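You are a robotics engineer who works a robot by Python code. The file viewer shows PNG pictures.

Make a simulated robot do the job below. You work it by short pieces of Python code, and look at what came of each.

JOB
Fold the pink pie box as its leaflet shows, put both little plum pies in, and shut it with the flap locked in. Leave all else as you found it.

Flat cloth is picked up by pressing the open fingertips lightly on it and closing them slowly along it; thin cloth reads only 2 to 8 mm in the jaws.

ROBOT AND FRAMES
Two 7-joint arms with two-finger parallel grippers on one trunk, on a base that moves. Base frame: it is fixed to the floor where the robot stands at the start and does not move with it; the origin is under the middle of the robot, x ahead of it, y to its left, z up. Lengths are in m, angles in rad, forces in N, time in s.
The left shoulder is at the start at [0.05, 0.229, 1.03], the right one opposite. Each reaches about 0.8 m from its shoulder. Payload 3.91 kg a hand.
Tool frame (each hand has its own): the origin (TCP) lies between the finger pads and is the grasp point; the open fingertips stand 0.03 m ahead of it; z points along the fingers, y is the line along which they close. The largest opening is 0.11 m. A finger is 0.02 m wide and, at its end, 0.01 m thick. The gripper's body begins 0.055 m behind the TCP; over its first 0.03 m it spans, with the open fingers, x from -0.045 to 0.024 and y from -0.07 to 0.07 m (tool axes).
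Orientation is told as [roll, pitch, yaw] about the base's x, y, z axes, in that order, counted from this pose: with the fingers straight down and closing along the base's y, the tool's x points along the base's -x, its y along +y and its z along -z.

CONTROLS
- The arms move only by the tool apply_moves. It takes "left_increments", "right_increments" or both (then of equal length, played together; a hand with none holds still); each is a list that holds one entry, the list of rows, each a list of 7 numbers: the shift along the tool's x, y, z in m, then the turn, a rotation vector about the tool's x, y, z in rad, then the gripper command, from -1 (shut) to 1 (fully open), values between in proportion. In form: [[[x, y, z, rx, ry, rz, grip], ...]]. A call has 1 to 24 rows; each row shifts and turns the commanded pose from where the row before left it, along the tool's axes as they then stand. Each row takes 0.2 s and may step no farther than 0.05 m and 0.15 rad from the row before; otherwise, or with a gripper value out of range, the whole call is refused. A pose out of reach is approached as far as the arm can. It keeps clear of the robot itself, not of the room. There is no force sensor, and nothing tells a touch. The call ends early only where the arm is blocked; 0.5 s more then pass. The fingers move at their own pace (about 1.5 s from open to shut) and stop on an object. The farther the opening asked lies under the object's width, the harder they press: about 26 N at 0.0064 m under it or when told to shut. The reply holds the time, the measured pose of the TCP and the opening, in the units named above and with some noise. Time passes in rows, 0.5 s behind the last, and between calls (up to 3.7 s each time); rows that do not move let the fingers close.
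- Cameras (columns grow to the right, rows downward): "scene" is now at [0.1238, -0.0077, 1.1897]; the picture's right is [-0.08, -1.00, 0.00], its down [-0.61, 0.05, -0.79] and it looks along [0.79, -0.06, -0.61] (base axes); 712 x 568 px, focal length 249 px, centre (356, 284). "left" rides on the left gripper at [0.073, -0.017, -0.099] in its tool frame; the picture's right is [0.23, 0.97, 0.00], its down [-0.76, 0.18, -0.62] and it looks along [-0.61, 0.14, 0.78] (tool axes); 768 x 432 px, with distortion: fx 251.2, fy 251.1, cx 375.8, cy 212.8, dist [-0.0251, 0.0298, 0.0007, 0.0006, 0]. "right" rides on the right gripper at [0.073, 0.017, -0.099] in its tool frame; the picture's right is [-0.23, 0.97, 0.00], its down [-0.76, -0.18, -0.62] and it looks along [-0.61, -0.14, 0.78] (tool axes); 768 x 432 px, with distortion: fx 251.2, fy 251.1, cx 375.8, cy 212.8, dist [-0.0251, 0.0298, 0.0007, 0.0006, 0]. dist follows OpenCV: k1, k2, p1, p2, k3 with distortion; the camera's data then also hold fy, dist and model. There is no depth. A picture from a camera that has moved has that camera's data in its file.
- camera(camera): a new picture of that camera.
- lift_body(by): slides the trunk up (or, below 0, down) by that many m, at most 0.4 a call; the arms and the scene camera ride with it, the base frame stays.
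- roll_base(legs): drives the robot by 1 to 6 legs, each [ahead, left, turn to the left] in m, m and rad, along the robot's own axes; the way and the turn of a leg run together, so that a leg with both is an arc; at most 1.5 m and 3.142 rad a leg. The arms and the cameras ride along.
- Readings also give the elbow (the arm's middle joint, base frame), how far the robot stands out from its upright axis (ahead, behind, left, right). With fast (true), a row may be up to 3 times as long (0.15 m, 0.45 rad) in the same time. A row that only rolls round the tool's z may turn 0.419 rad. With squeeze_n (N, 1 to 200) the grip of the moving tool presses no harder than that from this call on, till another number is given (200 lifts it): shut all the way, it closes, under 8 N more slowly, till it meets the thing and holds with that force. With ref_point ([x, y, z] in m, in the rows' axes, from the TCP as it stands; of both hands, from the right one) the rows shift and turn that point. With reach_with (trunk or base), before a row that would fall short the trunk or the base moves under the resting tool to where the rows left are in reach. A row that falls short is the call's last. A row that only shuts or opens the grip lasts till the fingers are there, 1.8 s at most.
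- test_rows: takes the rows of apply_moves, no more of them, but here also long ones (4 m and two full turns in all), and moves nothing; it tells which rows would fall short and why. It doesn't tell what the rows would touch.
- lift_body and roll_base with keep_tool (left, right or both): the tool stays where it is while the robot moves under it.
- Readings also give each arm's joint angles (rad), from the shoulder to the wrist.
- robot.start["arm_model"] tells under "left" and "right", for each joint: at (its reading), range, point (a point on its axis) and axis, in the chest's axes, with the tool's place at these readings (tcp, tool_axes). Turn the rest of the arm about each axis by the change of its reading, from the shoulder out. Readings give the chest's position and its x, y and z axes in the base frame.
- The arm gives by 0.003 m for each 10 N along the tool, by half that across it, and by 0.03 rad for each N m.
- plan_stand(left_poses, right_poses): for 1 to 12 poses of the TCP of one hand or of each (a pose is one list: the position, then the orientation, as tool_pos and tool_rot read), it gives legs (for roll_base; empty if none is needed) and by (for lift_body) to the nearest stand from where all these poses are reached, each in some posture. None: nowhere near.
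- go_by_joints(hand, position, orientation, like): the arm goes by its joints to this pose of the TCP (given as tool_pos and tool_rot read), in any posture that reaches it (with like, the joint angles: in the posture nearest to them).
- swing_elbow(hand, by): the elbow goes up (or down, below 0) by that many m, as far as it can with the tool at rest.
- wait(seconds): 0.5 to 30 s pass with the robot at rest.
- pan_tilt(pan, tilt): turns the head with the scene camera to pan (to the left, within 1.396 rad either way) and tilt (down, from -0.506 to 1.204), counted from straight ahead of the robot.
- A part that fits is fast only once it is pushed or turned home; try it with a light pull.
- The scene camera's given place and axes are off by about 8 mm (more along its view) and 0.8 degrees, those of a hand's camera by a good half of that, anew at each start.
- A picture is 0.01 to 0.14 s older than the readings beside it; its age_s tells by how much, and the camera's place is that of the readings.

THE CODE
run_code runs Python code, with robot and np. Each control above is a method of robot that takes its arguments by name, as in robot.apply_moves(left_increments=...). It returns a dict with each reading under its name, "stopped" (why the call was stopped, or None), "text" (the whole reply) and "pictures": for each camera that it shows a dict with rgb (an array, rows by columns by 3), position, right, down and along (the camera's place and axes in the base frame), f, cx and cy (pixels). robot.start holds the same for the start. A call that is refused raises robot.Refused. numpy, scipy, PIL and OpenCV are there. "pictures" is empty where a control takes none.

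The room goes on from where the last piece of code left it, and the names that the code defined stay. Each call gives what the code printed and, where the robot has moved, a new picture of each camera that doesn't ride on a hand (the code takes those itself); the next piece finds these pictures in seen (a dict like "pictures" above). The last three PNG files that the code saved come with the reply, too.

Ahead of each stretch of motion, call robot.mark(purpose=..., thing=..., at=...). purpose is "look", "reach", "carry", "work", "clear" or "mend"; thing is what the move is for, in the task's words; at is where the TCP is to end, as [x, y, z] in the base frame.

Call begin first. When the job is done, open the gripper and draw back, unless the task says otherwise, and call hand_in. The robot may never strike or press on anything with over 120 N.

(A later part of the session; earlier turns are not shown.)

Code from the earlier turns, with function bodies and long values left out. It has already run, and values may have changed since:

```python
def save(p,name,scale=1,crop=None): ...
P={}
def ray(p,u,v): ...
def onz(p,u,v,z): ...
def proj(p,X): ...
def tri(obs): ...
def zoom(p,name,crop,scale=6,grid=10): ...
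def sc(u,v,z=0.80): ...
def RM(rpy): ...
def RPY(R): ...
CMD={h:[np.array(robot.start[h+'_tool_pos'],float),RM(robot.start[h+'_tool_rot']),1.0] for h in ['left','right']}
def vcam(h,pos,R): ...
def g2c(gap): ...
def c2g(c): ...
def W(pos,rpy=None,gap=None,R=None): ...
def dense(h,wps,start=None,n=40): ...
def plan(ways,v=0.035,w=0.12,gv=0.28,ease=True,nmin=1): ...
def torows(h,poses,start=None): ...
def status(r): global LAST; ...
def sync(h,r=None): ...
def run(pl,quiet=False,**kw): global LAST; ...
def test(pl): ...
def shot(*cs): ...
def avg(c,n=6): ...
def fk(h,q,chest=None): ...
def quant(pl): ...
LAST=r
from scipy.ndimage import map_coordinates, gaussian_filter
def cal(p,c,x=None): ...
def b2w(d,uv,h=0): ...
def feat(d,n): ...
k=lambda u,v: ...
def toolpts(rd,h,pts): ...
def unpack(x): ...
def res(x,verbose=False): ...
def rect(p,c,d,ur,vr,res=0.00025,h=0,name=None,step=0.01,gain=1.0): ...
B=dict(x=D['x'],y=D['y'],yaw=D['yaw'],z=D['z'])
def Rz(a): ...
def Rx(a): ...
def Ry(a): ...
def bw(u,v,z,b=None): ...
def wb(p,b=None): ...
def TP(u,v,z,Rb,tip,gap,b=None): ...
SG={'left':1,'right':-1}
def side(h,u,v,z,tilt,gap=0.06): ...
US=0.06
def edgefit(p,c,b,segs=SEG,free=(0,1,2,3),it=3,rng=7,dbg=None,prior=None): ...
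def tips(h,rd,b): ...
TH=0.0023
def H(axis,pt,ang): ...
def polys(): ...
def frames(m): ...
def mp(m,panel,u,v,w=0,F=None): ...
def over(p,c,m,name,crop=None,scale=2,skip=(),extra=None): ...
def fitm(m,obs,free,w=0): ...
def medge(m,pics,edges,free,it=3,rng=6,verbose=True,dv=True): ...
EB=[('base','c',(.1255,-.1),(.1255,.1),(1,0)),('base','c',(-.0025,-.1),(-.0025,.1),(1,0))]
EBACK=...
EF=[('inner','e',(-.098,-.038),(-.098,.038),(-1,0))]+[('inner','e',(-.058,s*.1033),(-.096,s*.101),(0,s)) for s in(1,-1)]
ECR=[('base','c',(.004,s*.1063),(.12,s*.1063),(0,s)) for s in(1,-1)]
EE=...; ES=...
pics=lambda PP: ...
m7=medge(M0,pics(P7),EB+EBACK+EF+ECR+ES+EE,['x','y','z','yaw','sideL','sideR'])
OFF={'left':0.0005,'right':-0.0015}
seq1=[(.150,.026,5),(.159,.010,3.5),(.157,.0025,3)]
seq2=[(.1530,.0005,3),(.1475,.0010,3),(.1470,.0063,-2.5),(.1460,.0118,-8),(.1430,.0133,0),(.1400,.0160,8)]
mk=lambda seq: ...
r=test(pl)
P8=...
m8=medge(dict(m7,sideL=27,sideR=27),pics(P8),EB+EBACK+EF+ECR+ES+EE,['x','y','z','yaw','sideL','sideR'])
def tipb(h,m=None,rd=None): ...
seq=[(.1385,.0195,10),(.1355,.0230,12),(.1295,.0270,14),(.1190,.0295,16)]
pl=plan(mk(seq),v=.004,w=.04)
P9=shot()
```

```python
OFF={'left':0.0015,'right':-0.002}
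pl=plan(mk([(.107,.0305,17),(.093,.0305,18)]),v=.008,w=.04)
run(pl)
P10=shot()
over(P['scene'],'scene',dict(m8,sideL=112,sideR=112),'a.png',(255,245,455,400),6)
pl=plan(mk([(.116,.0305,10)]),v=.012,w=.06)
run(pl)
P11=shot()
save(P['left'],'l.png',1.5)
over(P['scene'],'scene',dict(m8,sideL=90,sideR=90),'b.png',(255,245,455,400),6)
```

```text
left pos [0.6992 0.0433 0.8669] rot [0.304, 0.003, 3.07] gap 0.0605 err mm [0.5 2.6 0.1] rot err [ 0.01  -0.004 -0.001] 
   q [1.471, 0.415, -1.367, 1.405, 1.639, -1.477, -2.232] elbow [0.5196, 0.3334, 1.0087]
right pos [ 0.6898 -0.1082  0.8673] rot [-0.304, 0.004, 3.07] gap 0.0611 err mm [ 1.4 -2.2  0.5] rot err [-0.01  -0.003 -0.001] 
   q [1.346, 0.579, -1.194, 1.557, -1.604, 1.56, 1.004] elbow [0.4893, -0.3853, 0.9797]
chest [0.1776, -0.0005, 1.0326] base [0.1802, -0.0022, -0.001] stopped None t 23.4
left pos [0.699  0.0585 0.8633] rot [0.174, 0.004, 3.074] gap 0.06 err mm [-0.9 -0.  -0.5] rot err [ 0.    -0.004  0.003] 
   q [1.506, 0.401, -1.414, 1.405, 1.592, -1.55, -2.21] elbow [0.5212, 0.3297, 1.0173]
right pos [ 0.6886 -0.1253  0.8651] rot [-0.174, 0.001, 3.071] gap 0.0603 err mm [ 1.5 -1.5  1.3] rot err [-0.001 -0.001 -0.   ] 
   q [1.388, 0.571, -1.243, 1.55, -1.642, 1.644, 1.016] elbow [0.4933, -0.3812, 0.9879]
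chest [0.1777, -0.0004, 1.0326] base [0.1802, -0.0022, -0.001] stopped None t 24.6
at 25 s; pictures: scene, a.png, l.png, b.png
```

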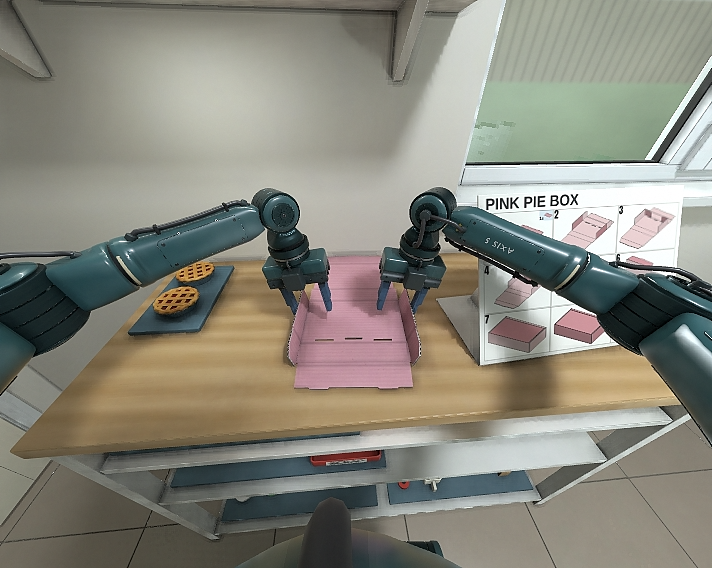

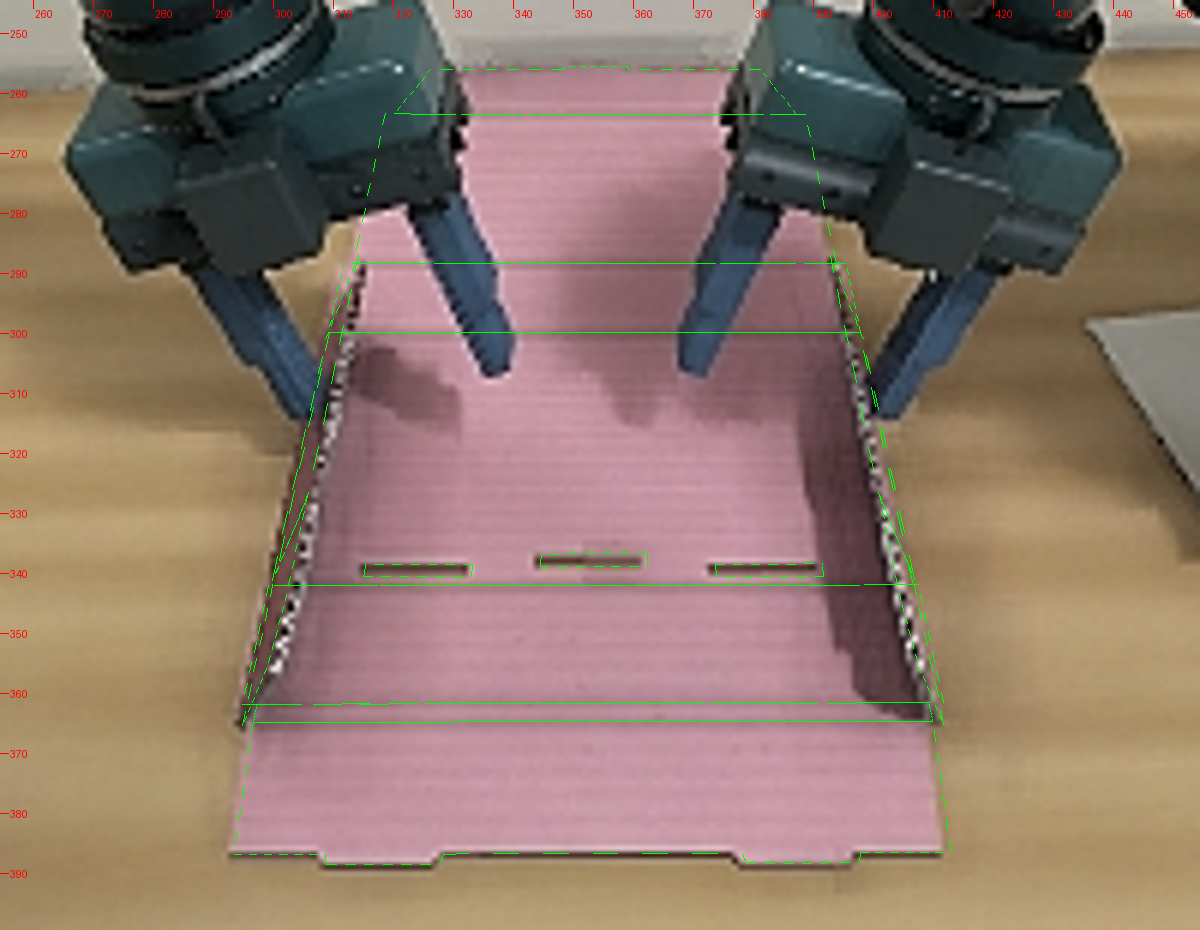

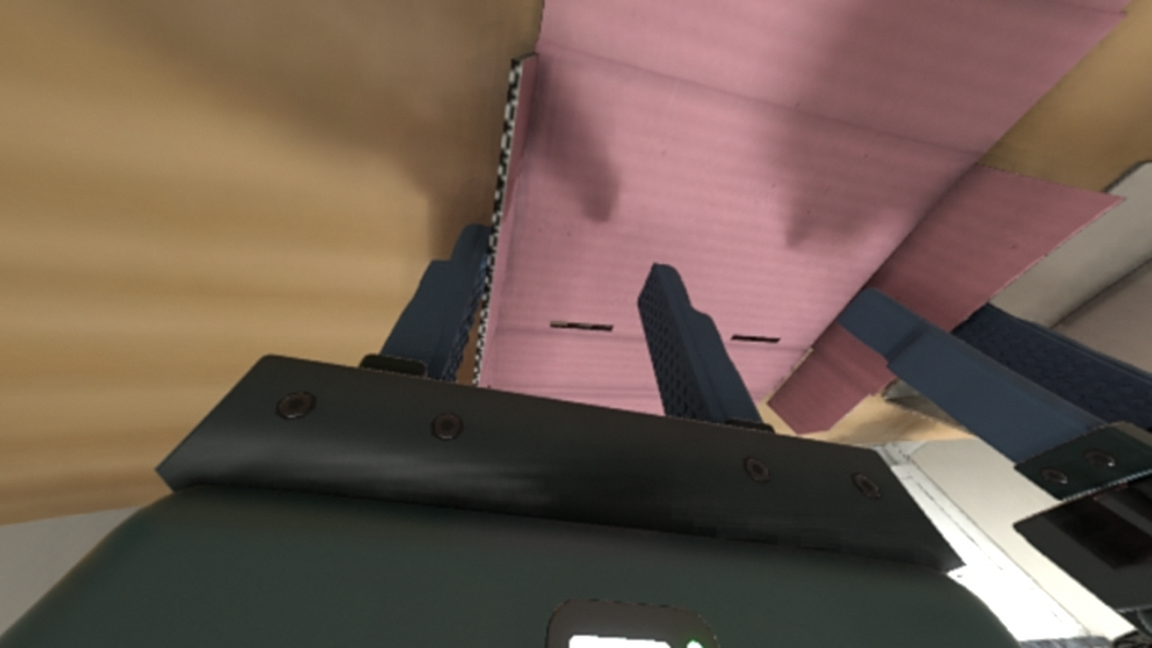

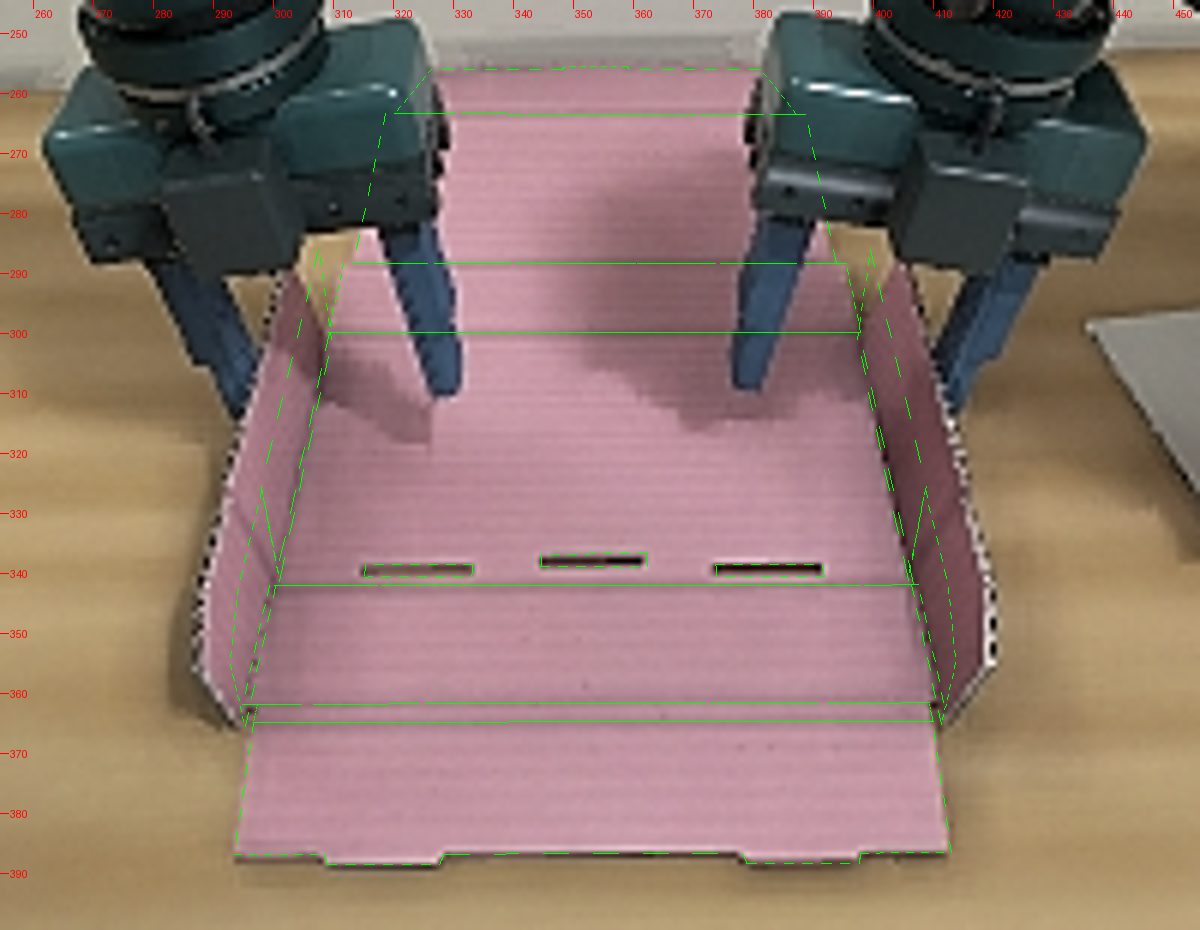

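```python
P11={c:avg(c,2) for c in ['scene','left','right']}
def far(n): return [e for e in ES+EE if e[0][-1]==n]
for PP,a0 in((P10,113),(P11,73)):
    mm=medge(dict(m8,sideL=a0,sideR=a0),pics(PP),EB+EBACK+EF,['x','y','z','yaw'])
    for h,n in(('left','R'),('right','L')): 
        mm=medge(mm,[(PP[h],h)],far(n)+EB+EBACK,['side'+n],rng=10)
m11=mm
for h,n,s in(('left','L',1),('right','R',-1)):
    T=frames(m11)['base'];print(h,tipb(h,m11),((mp(m11,'side'+n,.06,s*.1517,-TH/2)-T[:3,3])@T[:3,:3]*1000).round(1))
over(P11['left'],'left',m11,'a.png',(280,20,768,300),3);over(P11['right'],'right',m11,'b.png',(0,20,488,300),3)
zoom(P11['scene'],'c.png',(275,280,435,375),8)
```

```text
{'x': 0.635, 'y': -0.0273, 'z': 0.8004, 'yaw': -3.8} n 355 med 0.21 offs [[1.3, -0.1, -1.3], [-1.2, -2.6, 1.0], [0.0, 1.8, -0.0]]
{'sideR': 107.1} n 95 med 0.29 offs [[-1.1, -2.4, 1.1]]
{'sideL': 116.1} n 93 med 0.39 offs [[0.0, 1.9, -0.1]]
{'x': 0.6338, 'y': -0.029, 'z': 0.8021, 'yaw': -3.8} n 339 med 0.2 offs [[1.2, -0.2, -1.2], [-1.1, -2.4, 0.2], [0.0, 1.0, 0.2]]
{'sideR': 65.5} n 108 med 0.32 offs [[-1.1, -2.0, 0.3]]
{'sideL': 81.1} n 98 med 0.31 offs [[-0.0, 0.9, 0.2]]
left [[59.5, 115.9, 26.4], [59.4, 56.8, 36.8]] [ 60.  114.5  44.7]
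right [[61.2, -57.7, 38.7], [60.9, -117.0, 28.2]] [  60.  -126.2   40.8]
at 25 s; pictures: a.png, b.png, c.png
```

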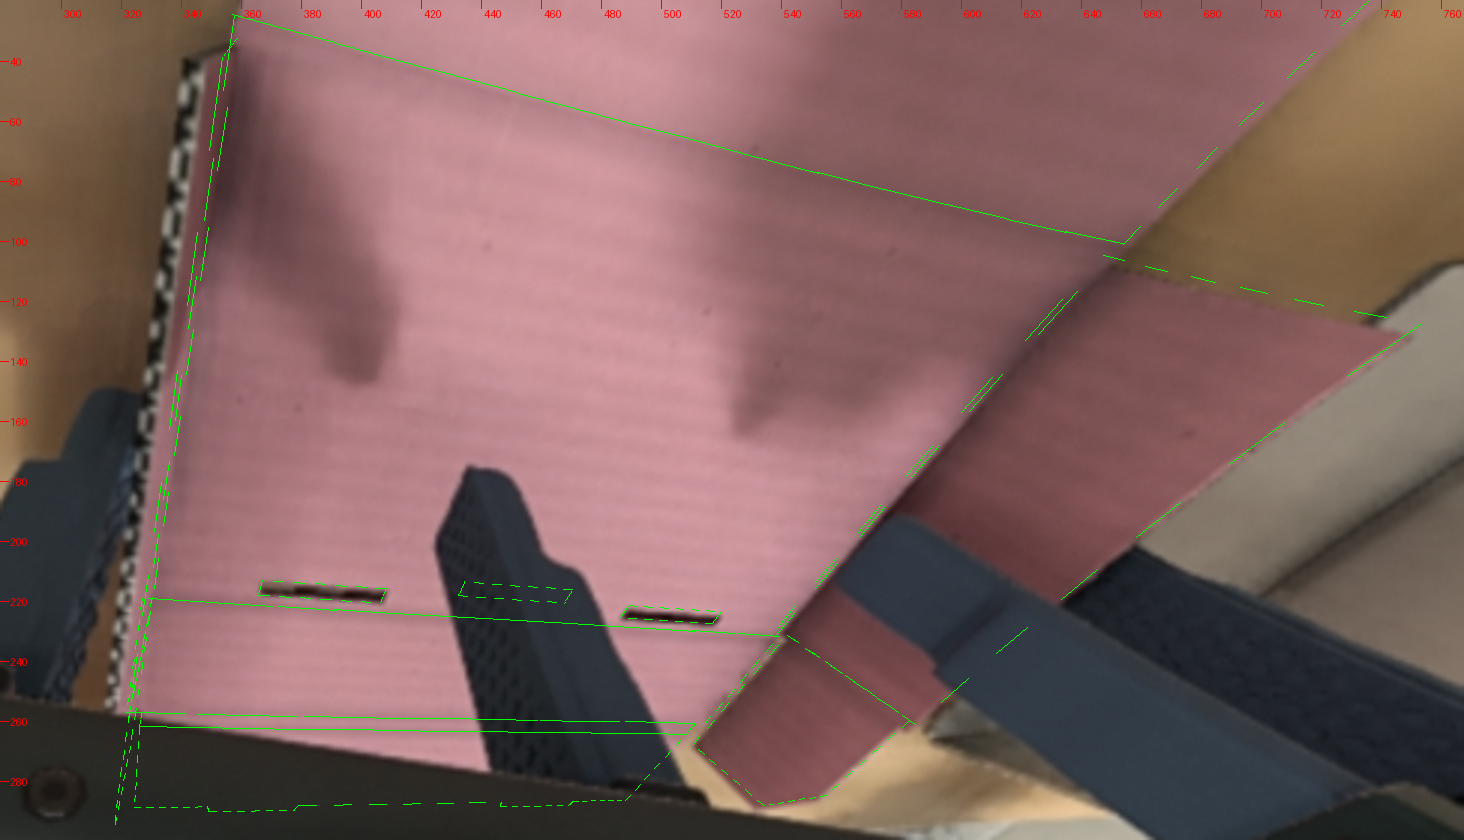

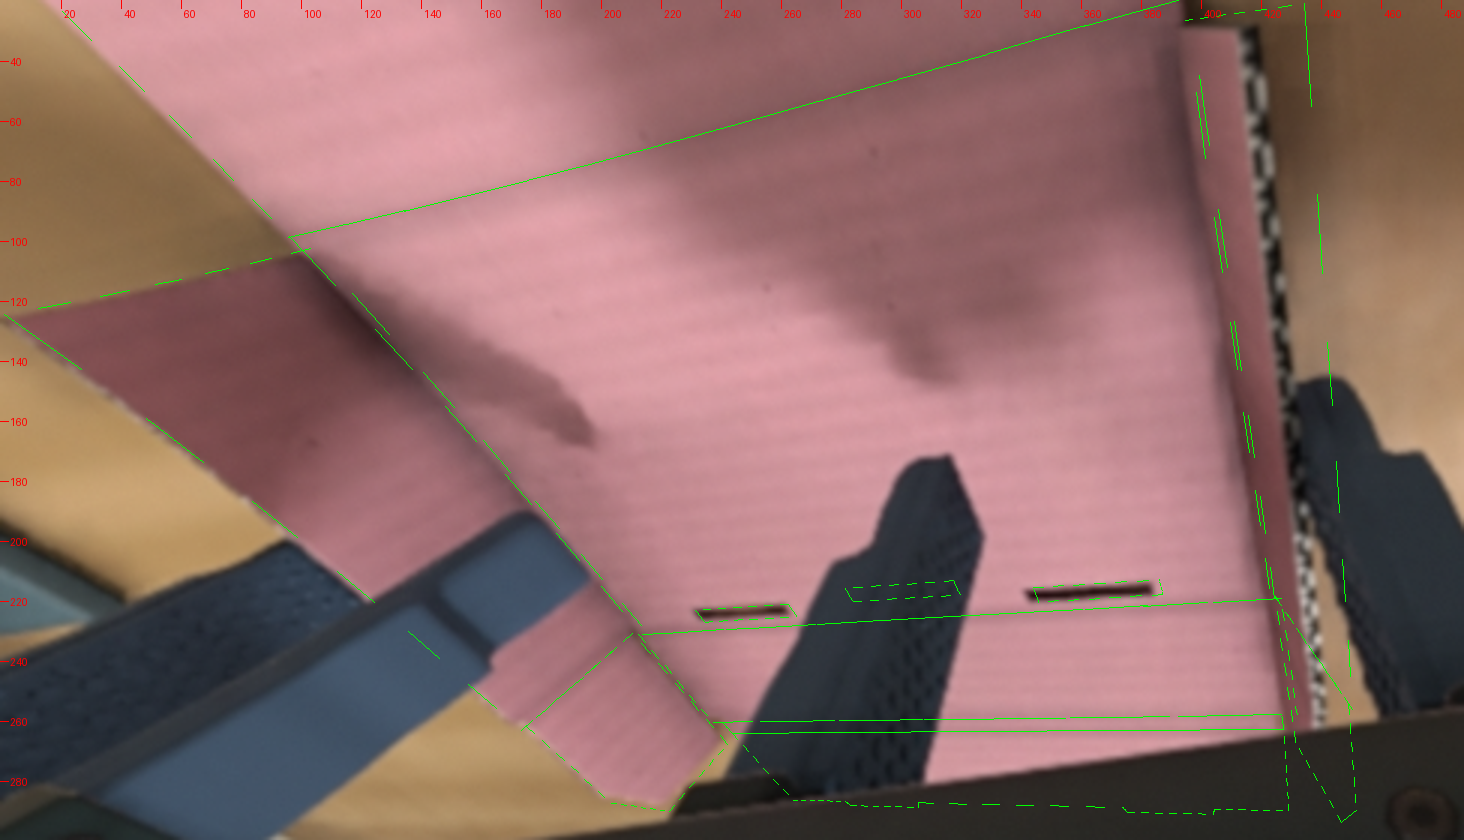

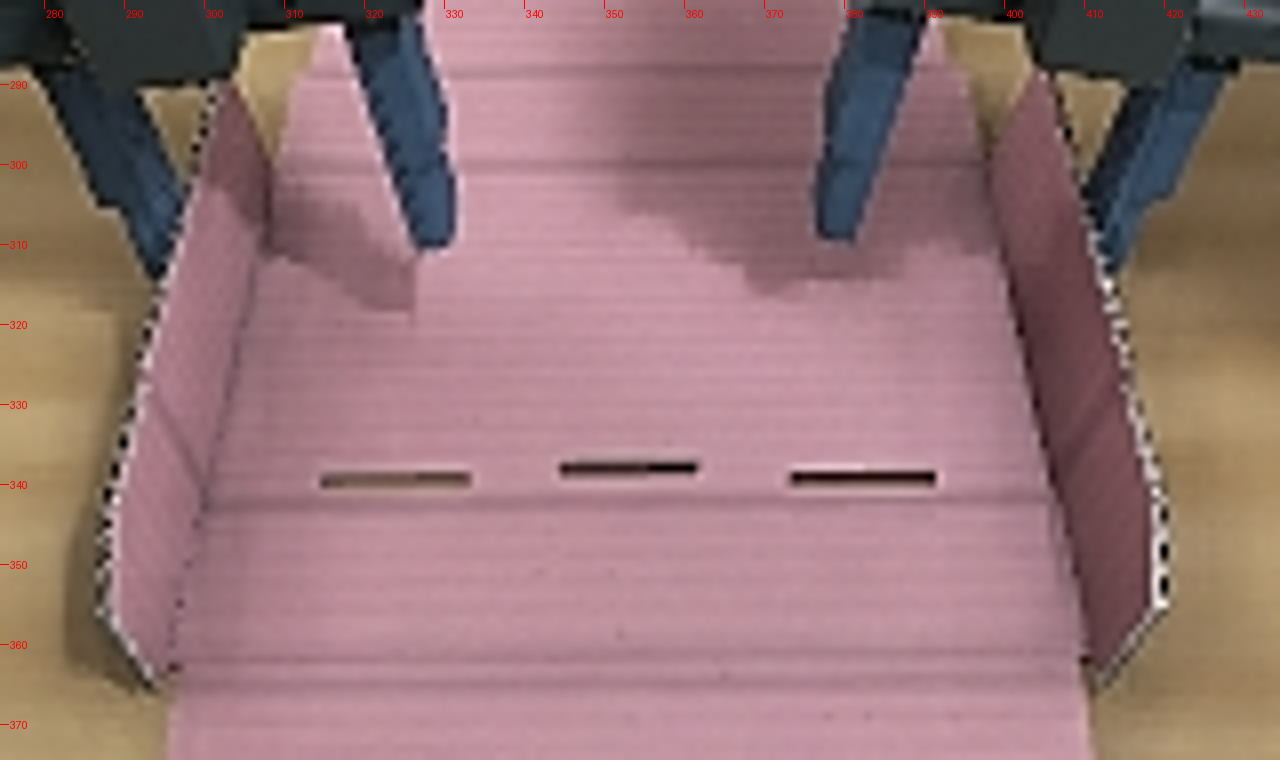

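```python
OFF={'left':0.0005,'right':-0.0025}
mk=lambda seq:{h:[side(h,US,s[0]+OFF[h],*s[1:]) for s in seq] for h in SG}
pl=quant(plan(mk([(.102,.034,16,.035),(.089,.032,20,.035),(.0775,.0255,22,.035)]),v=.008,w=.06))
r=test(pl)
if 'short' not in r['text']:
    run(pl)
    P12=shot()
    over(P['scene'],'scene',dict(m11,sideL=138,sideR=138),'a.png',(255,245,455,400),6)
    pl=plan(mk([(.095,.034,16,.035),(.118,.032,6,.035)]),v=.014,w=.08)
    run(pl)
    P13=shot()
    save(P['left'],'l.png',1.5)
    over(P['scene'],'scene',dict(m11,sideL=90,sideR=90),'b.png',(255,245,455,400),6)
```

```text
6 rows; every row is in reach
left pos [0.6999 0.0428 0.8623] rot [0.376, 0.005, 3.077] gap 0.0362 err mm [1.4 4.4 3.9] rot err [ 0.008 -0.006  0.006] 
   q [1.445, 0.443, -1.354, 1.419, 1.667, -1.419, -2.253] elbow [0.516, 0.342, 1.0001]
right pos [ 0.6903 -0.1061  0.8606] rot [-0.377, 0.001, 3.066] gap 0.0354 err mm [ 1.8 -1.9  2.2] rot err [-0.007 -0.    -0.005] 
   q [1.307, 0.6, -1.168, 1.566, -1.583, 1.503, 0.983] elbow [0.4839, -0.393, 0.9717]
chest [0.1785, 0.0002, 1.031] base [0.1802, -0.0022, -0.001] stopped None t 26.2
left pos [0.7007 0.0695 0.8641] rot [0.108, 0.0, 3.072] gap 0.0354 err mm [ 0.  -0.1  1.9] rot err [-0.003  0.     0.001] 
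   q [1.534, 0.4, -1.447, 1.395, 1.581, -1.588, -2.213] elbow [0.5239, 0.3298, 1.0221]
right pos [ 0.6874 -0.135   0.8631] rot [-0.104, 0.004, 3.074] gap 0.0349 err mm [1.1 0.4 0.9] rot err [-0.001 -0.004  0.003] 
   q [1.408, 0.567, -1.269, 1.546, -1.663, 1.689, 1.016] elbow [0.4957, -0.3802, 0.9903]
chest [0.1787, 0.0001, 1.0309] base [0.1802, -0.0022, -0.001] stopped None t 28.5
at 28 s; pictures: scene, a.png, l.png, b.png
```

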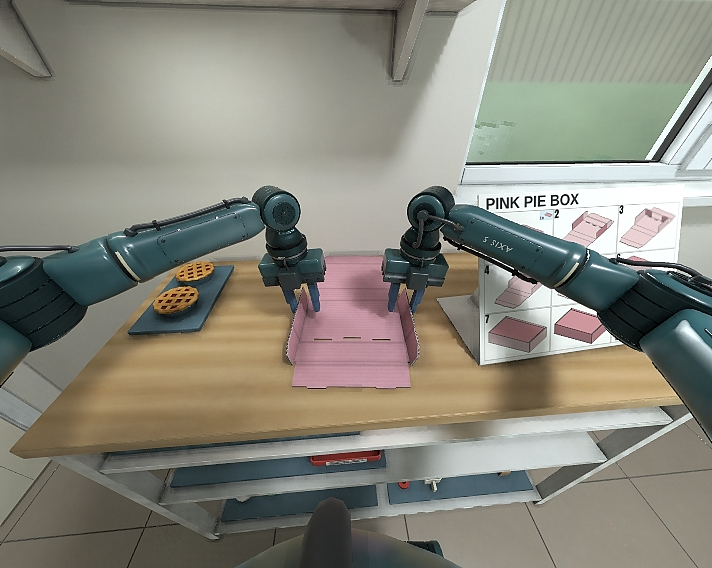

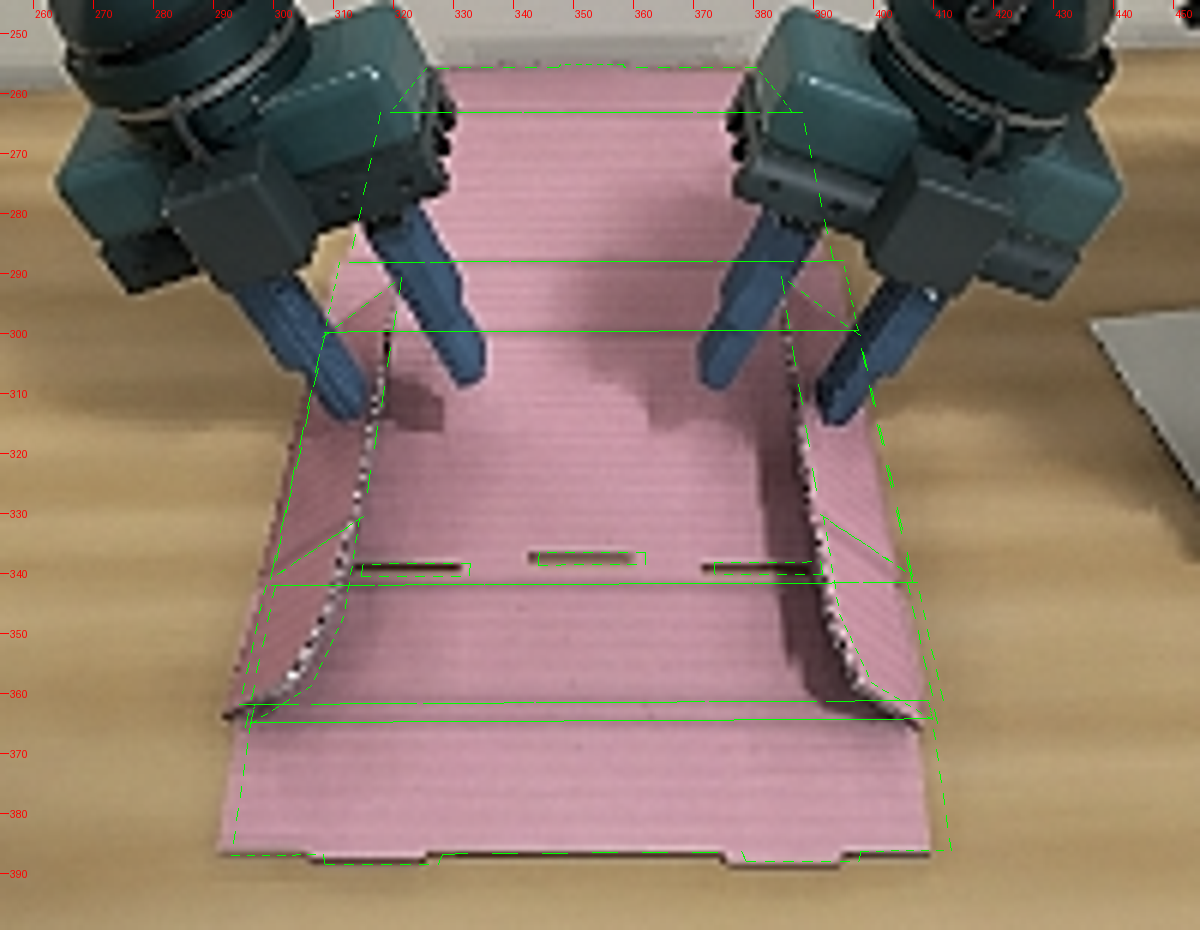

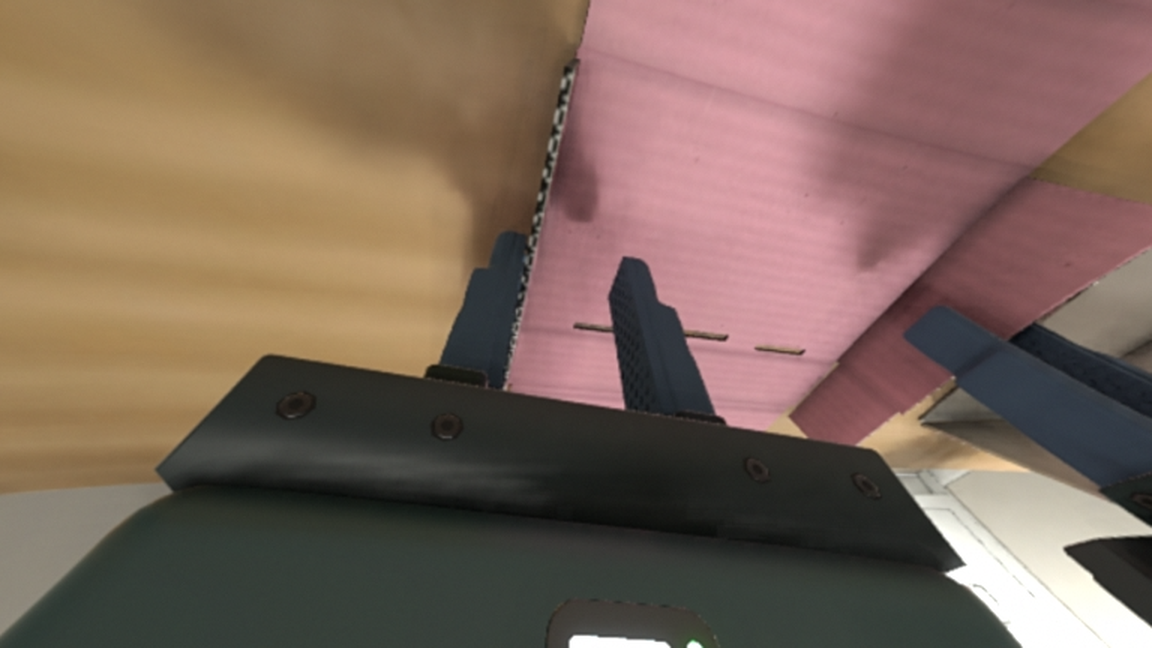

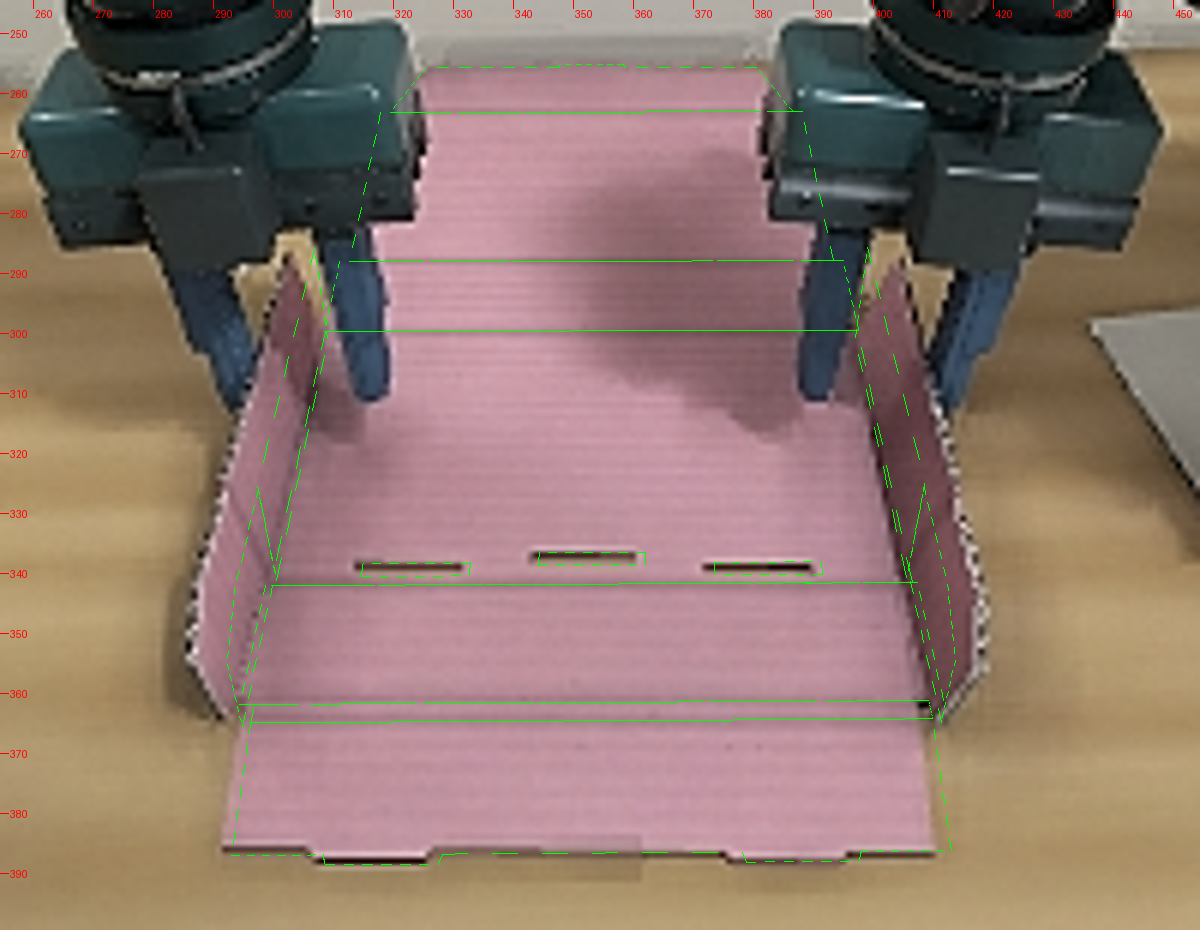

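```python
robot.mark(purpose='clear',thing='side walls of the pink pie box',at=list(CMD['left'][0]))
pl={h:[(CMD[h][0],CMD[h][1],g2c(.07))] for h in SG}
run(pl)
P14=shot()
def wallang(m,PP):
    out={}
    for h,n,s in(('left','L',1),('right','R',-1)):
        q=cal(PP[h],h);rgb=np.asarray(PP[h]['rgb']).astype(float);red=rgb[...,0]-rgb[...,1];sat=rgb.max(2)-rgb.min(2)
        b=medge(m,[(PP[h],h)],EB+EBACK+EF+[('slot'+x,'c',(.004,t*.044),(.004,t*.074),(1,0)) for x,t in(('L',1),('R',-1))],['x','y','yaw'],verbose=False)
        sc_=[];A=np.arange(40,150,.5)
        for a in A:
            mm=dict(b);mm['side'+n]=a;F=frames(mm);uv=proj(q,np.array([mp(mm,'side'+n,u,s*.1517,0,F) for u in np.linspace(.085,.118,40)]))
            sc_.append(map_coordinates(sat,uv.T[::-1],order=1).mean())
        out[n]=A[np.argmin(sc_)]
    return out
m14=medge(dict(m11,y=-.027),pics(P14),EB+EBACK+EF,['x','y','z','yaw'])
for PP in (P9,P10,P11,P12,P13,P14): print(wallang(m14,PP))
save(P['left'],'l.png',1.5)
over(P['scene'],'scene',dict(m14,sideL=70,sideR=70),'b.png',(255,245,455,400),6)
```

```text
left pos [0.7007 0.0694 0.8642] rot [0.108, 0.0, 3.072] gap 0.0703 err mm [ 0.  -0.2  2. ] rot err [-0.003  0.     0.001] 
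   q [1.534, 0.4, -1.447, 1.395, 1.581, -1.588, -2.213] elbow [0.5239, 0.3298, 1.0221]
right pos [ 0.6875 -0.1352  0.863 ] rot [-0.104, 0.0, 3.073] gap 0.0698 err mm [1.2 0.2 0.8] rot err [-0.001  0.     0.002] 
   q [1.408, 0.567, -1.269, 1.543, -1.66, 1.691, 1.014] elbow [0.4957, -0.3802, 0.9903]
chest [0.1788, 0.0001, 1.0309] base [0.1802, -0.0022, -0.001] stopped None t 29.4
{'x': 0.6354, 'y': -0.0262, 'z': 0.801, 'yaw': -4.2} n 333 med 0.15 offs [[0.3, 0.0, -0.8], [-0.8, -1.1, 0.3], [0.2, 1.2, 0.2]]
{'L': np.float64(70.5), 'R': np.float64(63.0)}
{'L': np.float64(116.0), 'R': np.float64(106.0)}
{'L': np.float64(75.5), 'R': np.float64(74.0)}
{'L': np.float64(137.0), 'R': np.float64(132.0)}
{'L': np.float64(79.5), 'R': np.float64(72.0)}
{'L': np.float64(73.0), 'R': np.float64(69.5)}
at 29 s; pictures: scene, l.png, b.png
```

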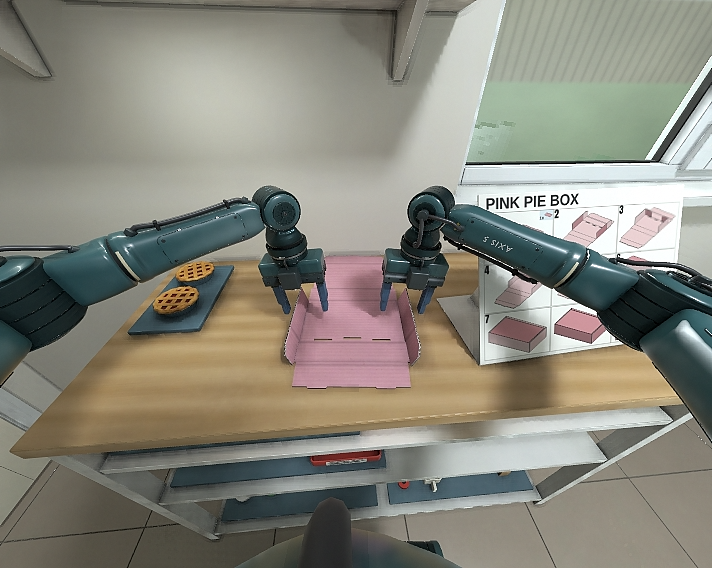

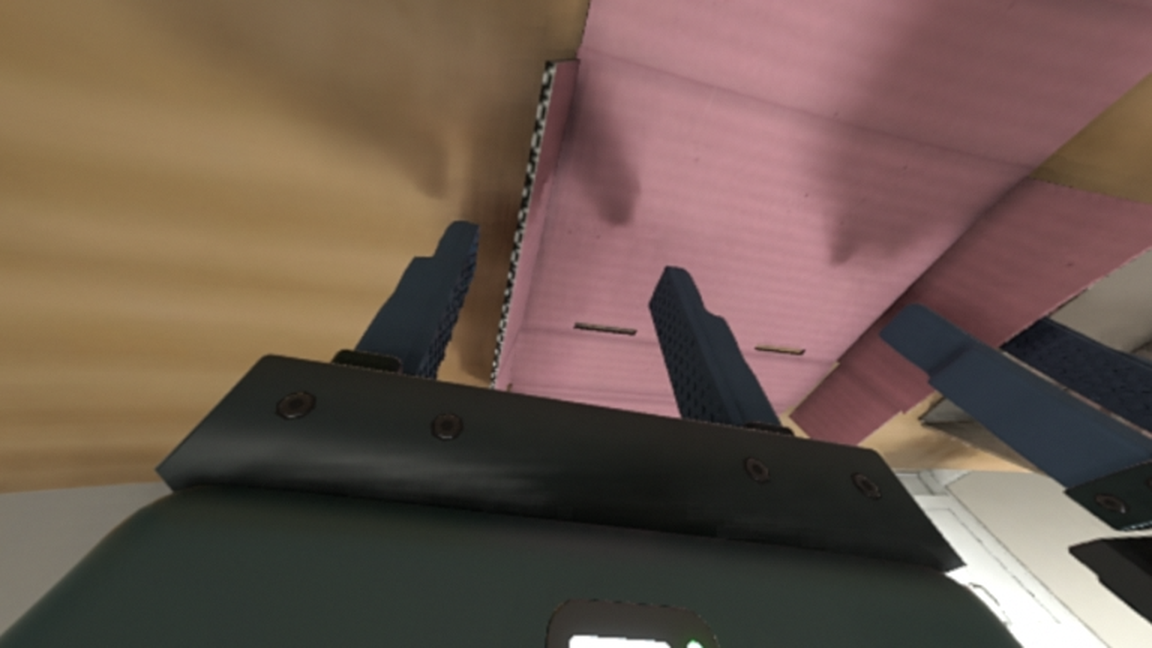

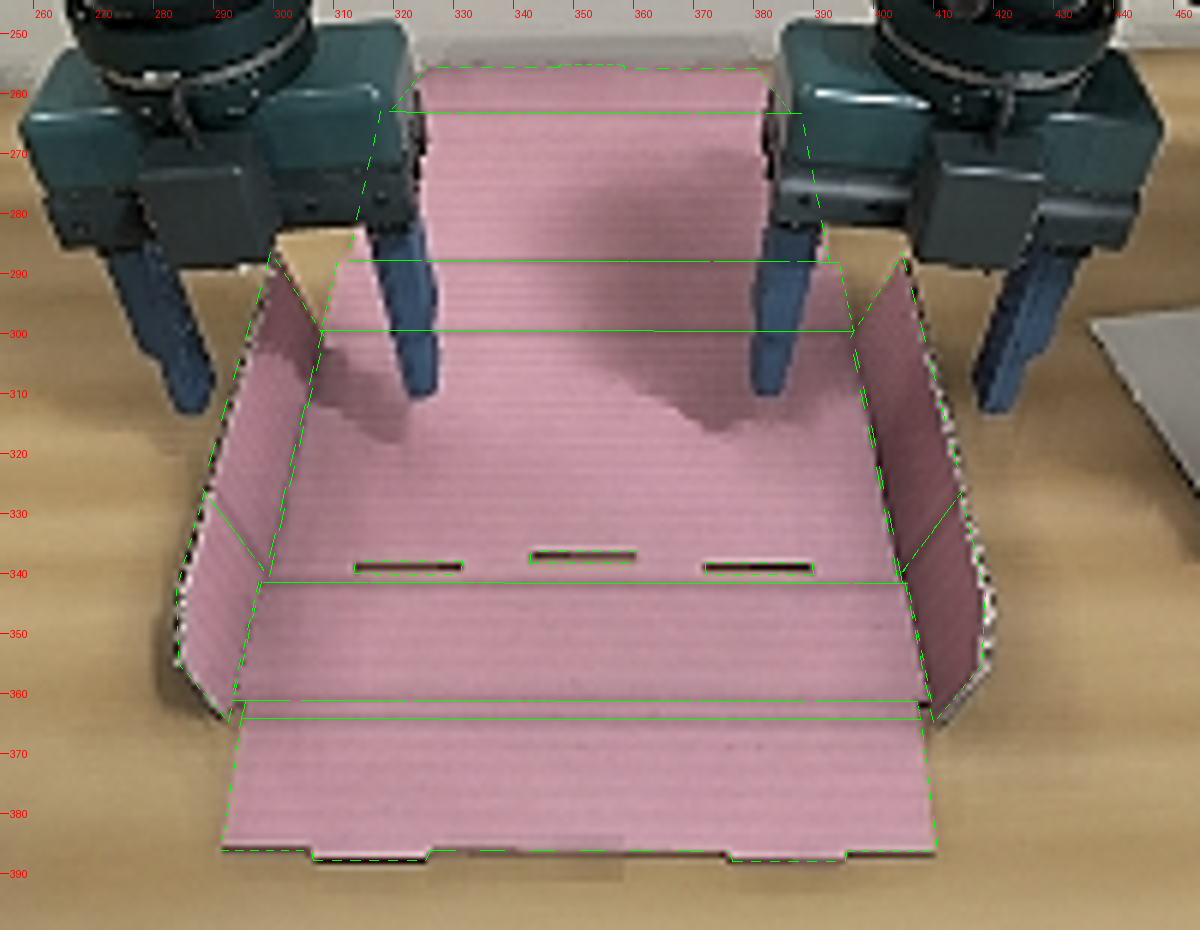

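```python
import time
B.update(x=.635,y=-.0262,yaw=np.radians(-4.1))
OFF={'left':-0.001,'right':-0.001}
pl=quant(plan(mk([(.110,.034,12,.035),(.089,.032,20,.035),(.0785,.0245,22,.035),(.0735,.0175,22,.035)]),v=.012,w=.08))
robot.mark(purpose='work',thing='side walls of the pink pie box',at=list(pl['left'][-1][0]))
run(pl)
P15=shot()
m15=medge(m14,pics(P15),EB+EBACK+EF,['x','y','z','yaw'])
over(P['scene'],'scene',dict(m15,sideL=150,sideR=150),'a.png',(255,245,455,400),6)
over(P['left'],'left',dict(m15,sideL=150,sideR=150),'b.png',(200,0,768,300),2.5)
```

```text
left pos [0.7006 0.0442 0.8605] rot [0.369, 0.004, 3.075] gap 0.0363 err mm [ 0.9  7.4 10.1] rot err [ 0.015 -0.005  0.005] 
   q [1.447, 0.44, -1.363, 1.405, 1.667, -1.417, -2.264] elbow [0.5155, 0.3407, 0.9972]
right pos [ 0.6908 -0.1021  0.8575] rot [-0.369, 0.008, 3.068] gap 0.0362 err mm [ 0.8 -4.3  7.1] rot err [-0.016 -0.007 -0.002] 
   q [1.307, 0.586, -1.173, 1.553, -1.599, 1.501, 0.983] elbow [0.4884, -0.3838, 0.9675]
chest [0.1763, 0.0005, 1.0307] base [0.1801, -0.0022, -0.001] stopped None t 31.1
{'x': 0.6367, 'y': -0.0251, 'z': 0.8009, 'yaw': -4.1} n 291 med 0.2 offs [[1.3, 0.1, -1.5], [-0.7, -0.4, 0.1], [0.0, 3.2, 0.2]]
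at 31 s; pictures: scene, a.png, b.png
```

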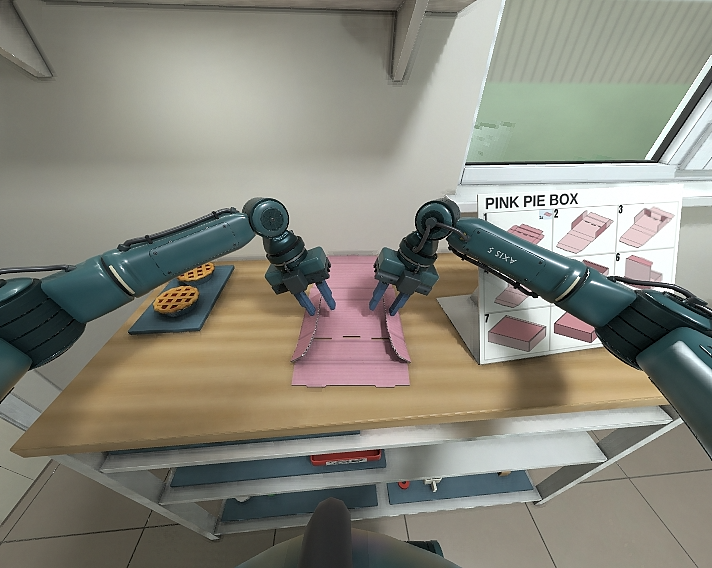

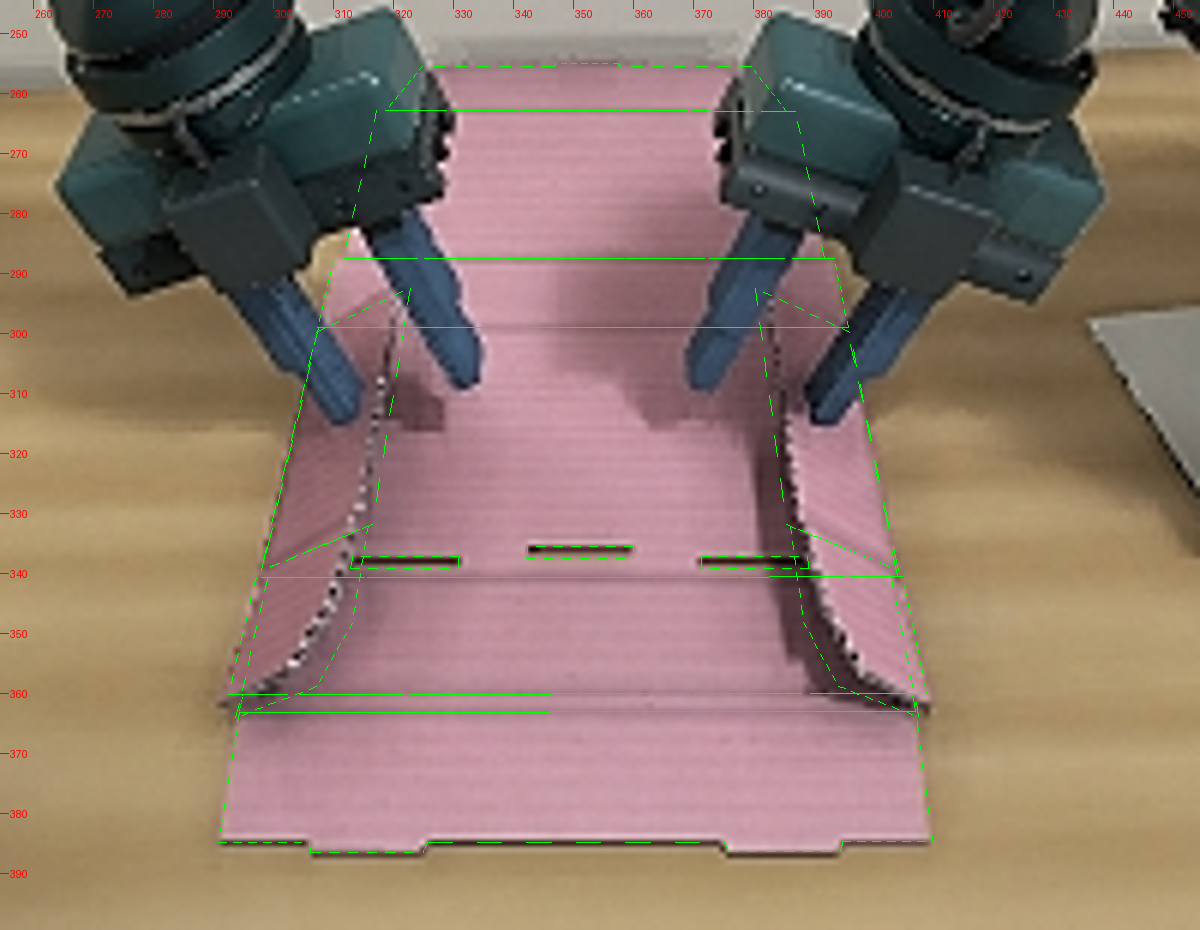

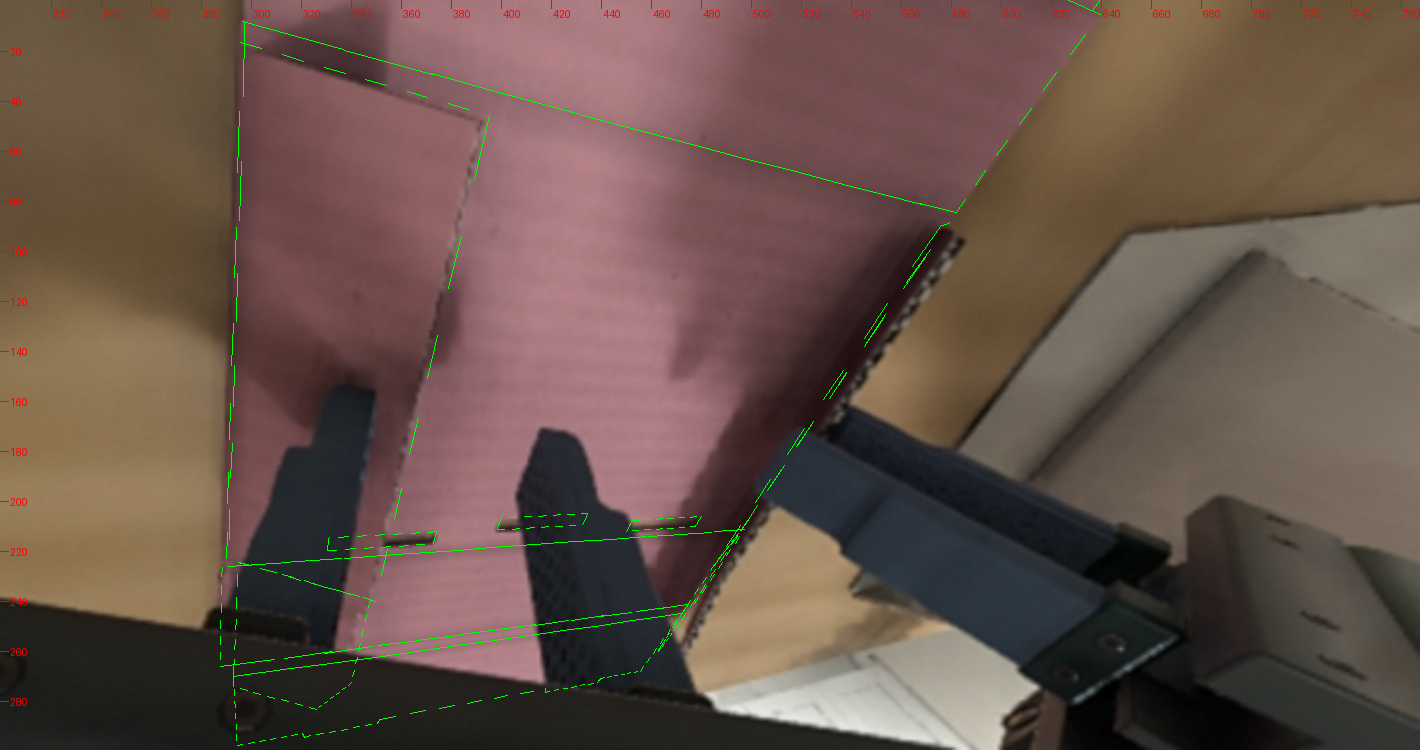

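```python
mb=dict(m15,x=.6365,y=-.0245,z=.8005,yaw=-4.1,sideL=73,sideR=71)
def earpose(h,m,th,gap,a=76,r=.035,d=.022,dy=0):
    n='L' if h=='left' else 'R';s=SG[h];mm=dict(m);mm['side'+n]=a;mm['ear'+n]=th;T=frames(mm)['ear'+n]
    z=-s*T[:3,1];x=T[:3,0];R=np.stack([x,np.cross(z,x),z],1);tip=(T@[.0005-r,s*(.1063+d),0,1])[:3]
    return (tip-.03*z+[0,dy,0],R,g2c(gap))
w0=mk([(.086,.031,20,.035),(.104,.034,17,.035)])
ways={h:w0[h]+[earpose(h,mb,0,.035,r=-.04),earpose(h,mb,0,.035)] for h in SG}
pl=plan(ways,v=[.012,.015,.02,.03],w=.1)
test(pl)
for th in (100,115,130):
    t={h:[pl[h][-1]]+[earpose(h,mb,a,.035) for a in np.linspace(10,th,12)] for h in SG}
    print(th,end=' ');test(t)
```

```text
8 rows; every row is in reach
100 13 rows; every row is in reach
115 13 rows; every row is in reach
130 13 rows; every row is in reach
at 34 s; pictures: scene
```

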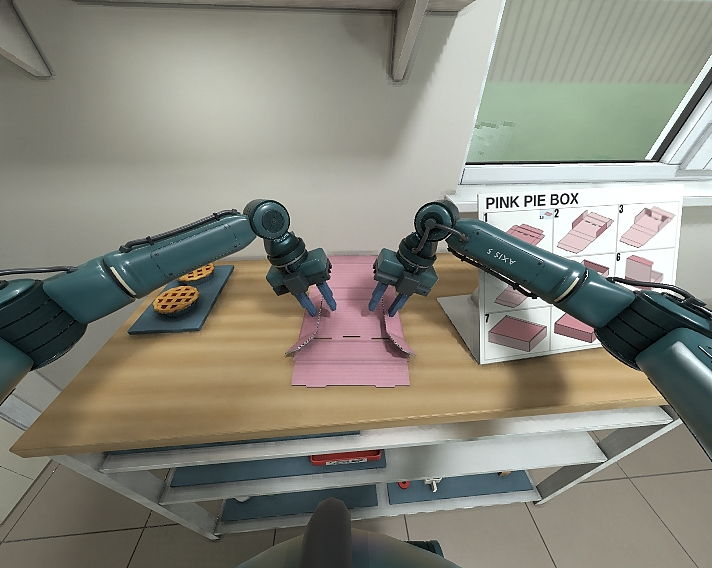

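```python
P16=shot('scene')
ways={h:w0[h]+[earpose(h,mb,0,.045,r=-.03)] for h in SG}
pl=quant(plan(ways,v=[.012,.015,.02],w=.1))
robot.mark(purpose='reach',thing='ears of the pink pie box',at=list(pl['left'][-1][0]))
run(pl)
P17=shot()
m17=medge(mb,pics(P17),EB+EBACK+EF,['x','y','z','yaw']);a=wallang(m17,P17);print(a)
m17.update(sideL=a['L'],sideR=a['R'])
zoom(P16['scene'],'a.png',(255,245,455,400),6)
over(P['scene'],'scene',m17,'b.png',(255,245,455,400),6)
over(P['left'],'left',m17,'c.png',(200,0,768,330),2.5)
```

```text
left pos [0.6756 0.0942 0.8528] rot [0.249, 0.0, 3.07] gap 0.0452 err mm [0.2 2.3 1.8] rot err [-0.005  0.    -0.   ] 
   q [1.456, 0.572, -1.388, 1.578, 1.625, -1.494, -2.217] elbow [0.4976, 0.3789, 1.0016]
right pos [ 0.6598 -0.1446  0.852 ] rot [-0.246, 0.001, 3.071] gap 0.0445 err mm [1.4 0.7 1. ] rot err [ 0.002 -0.001  0.001] 
   q [1.314, 0.705, -1.201, 1.707, -1.611, 1.583, 1.028] elbow [0.4697, -0.416, 0.9754]
chest [0.1791, -0.0, 1.0298] base [0.1802, -0.0022, -0.001] stopped None t 37.4
{'x': 0.6364, 'y': -0.0243, 'z': 0.8001, 'yaw': -4.1} n 393 med 0.2 offs [[1.7, -0.5, -0.9], [-0.3, -0.0, 0.0], [-0.1, 1.1, 1.2]]
{'L': np.float64(87.5), 'R': np.float64(85.0)}
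at 37 s; pictures: scene, a.png, b.png, c.png
```

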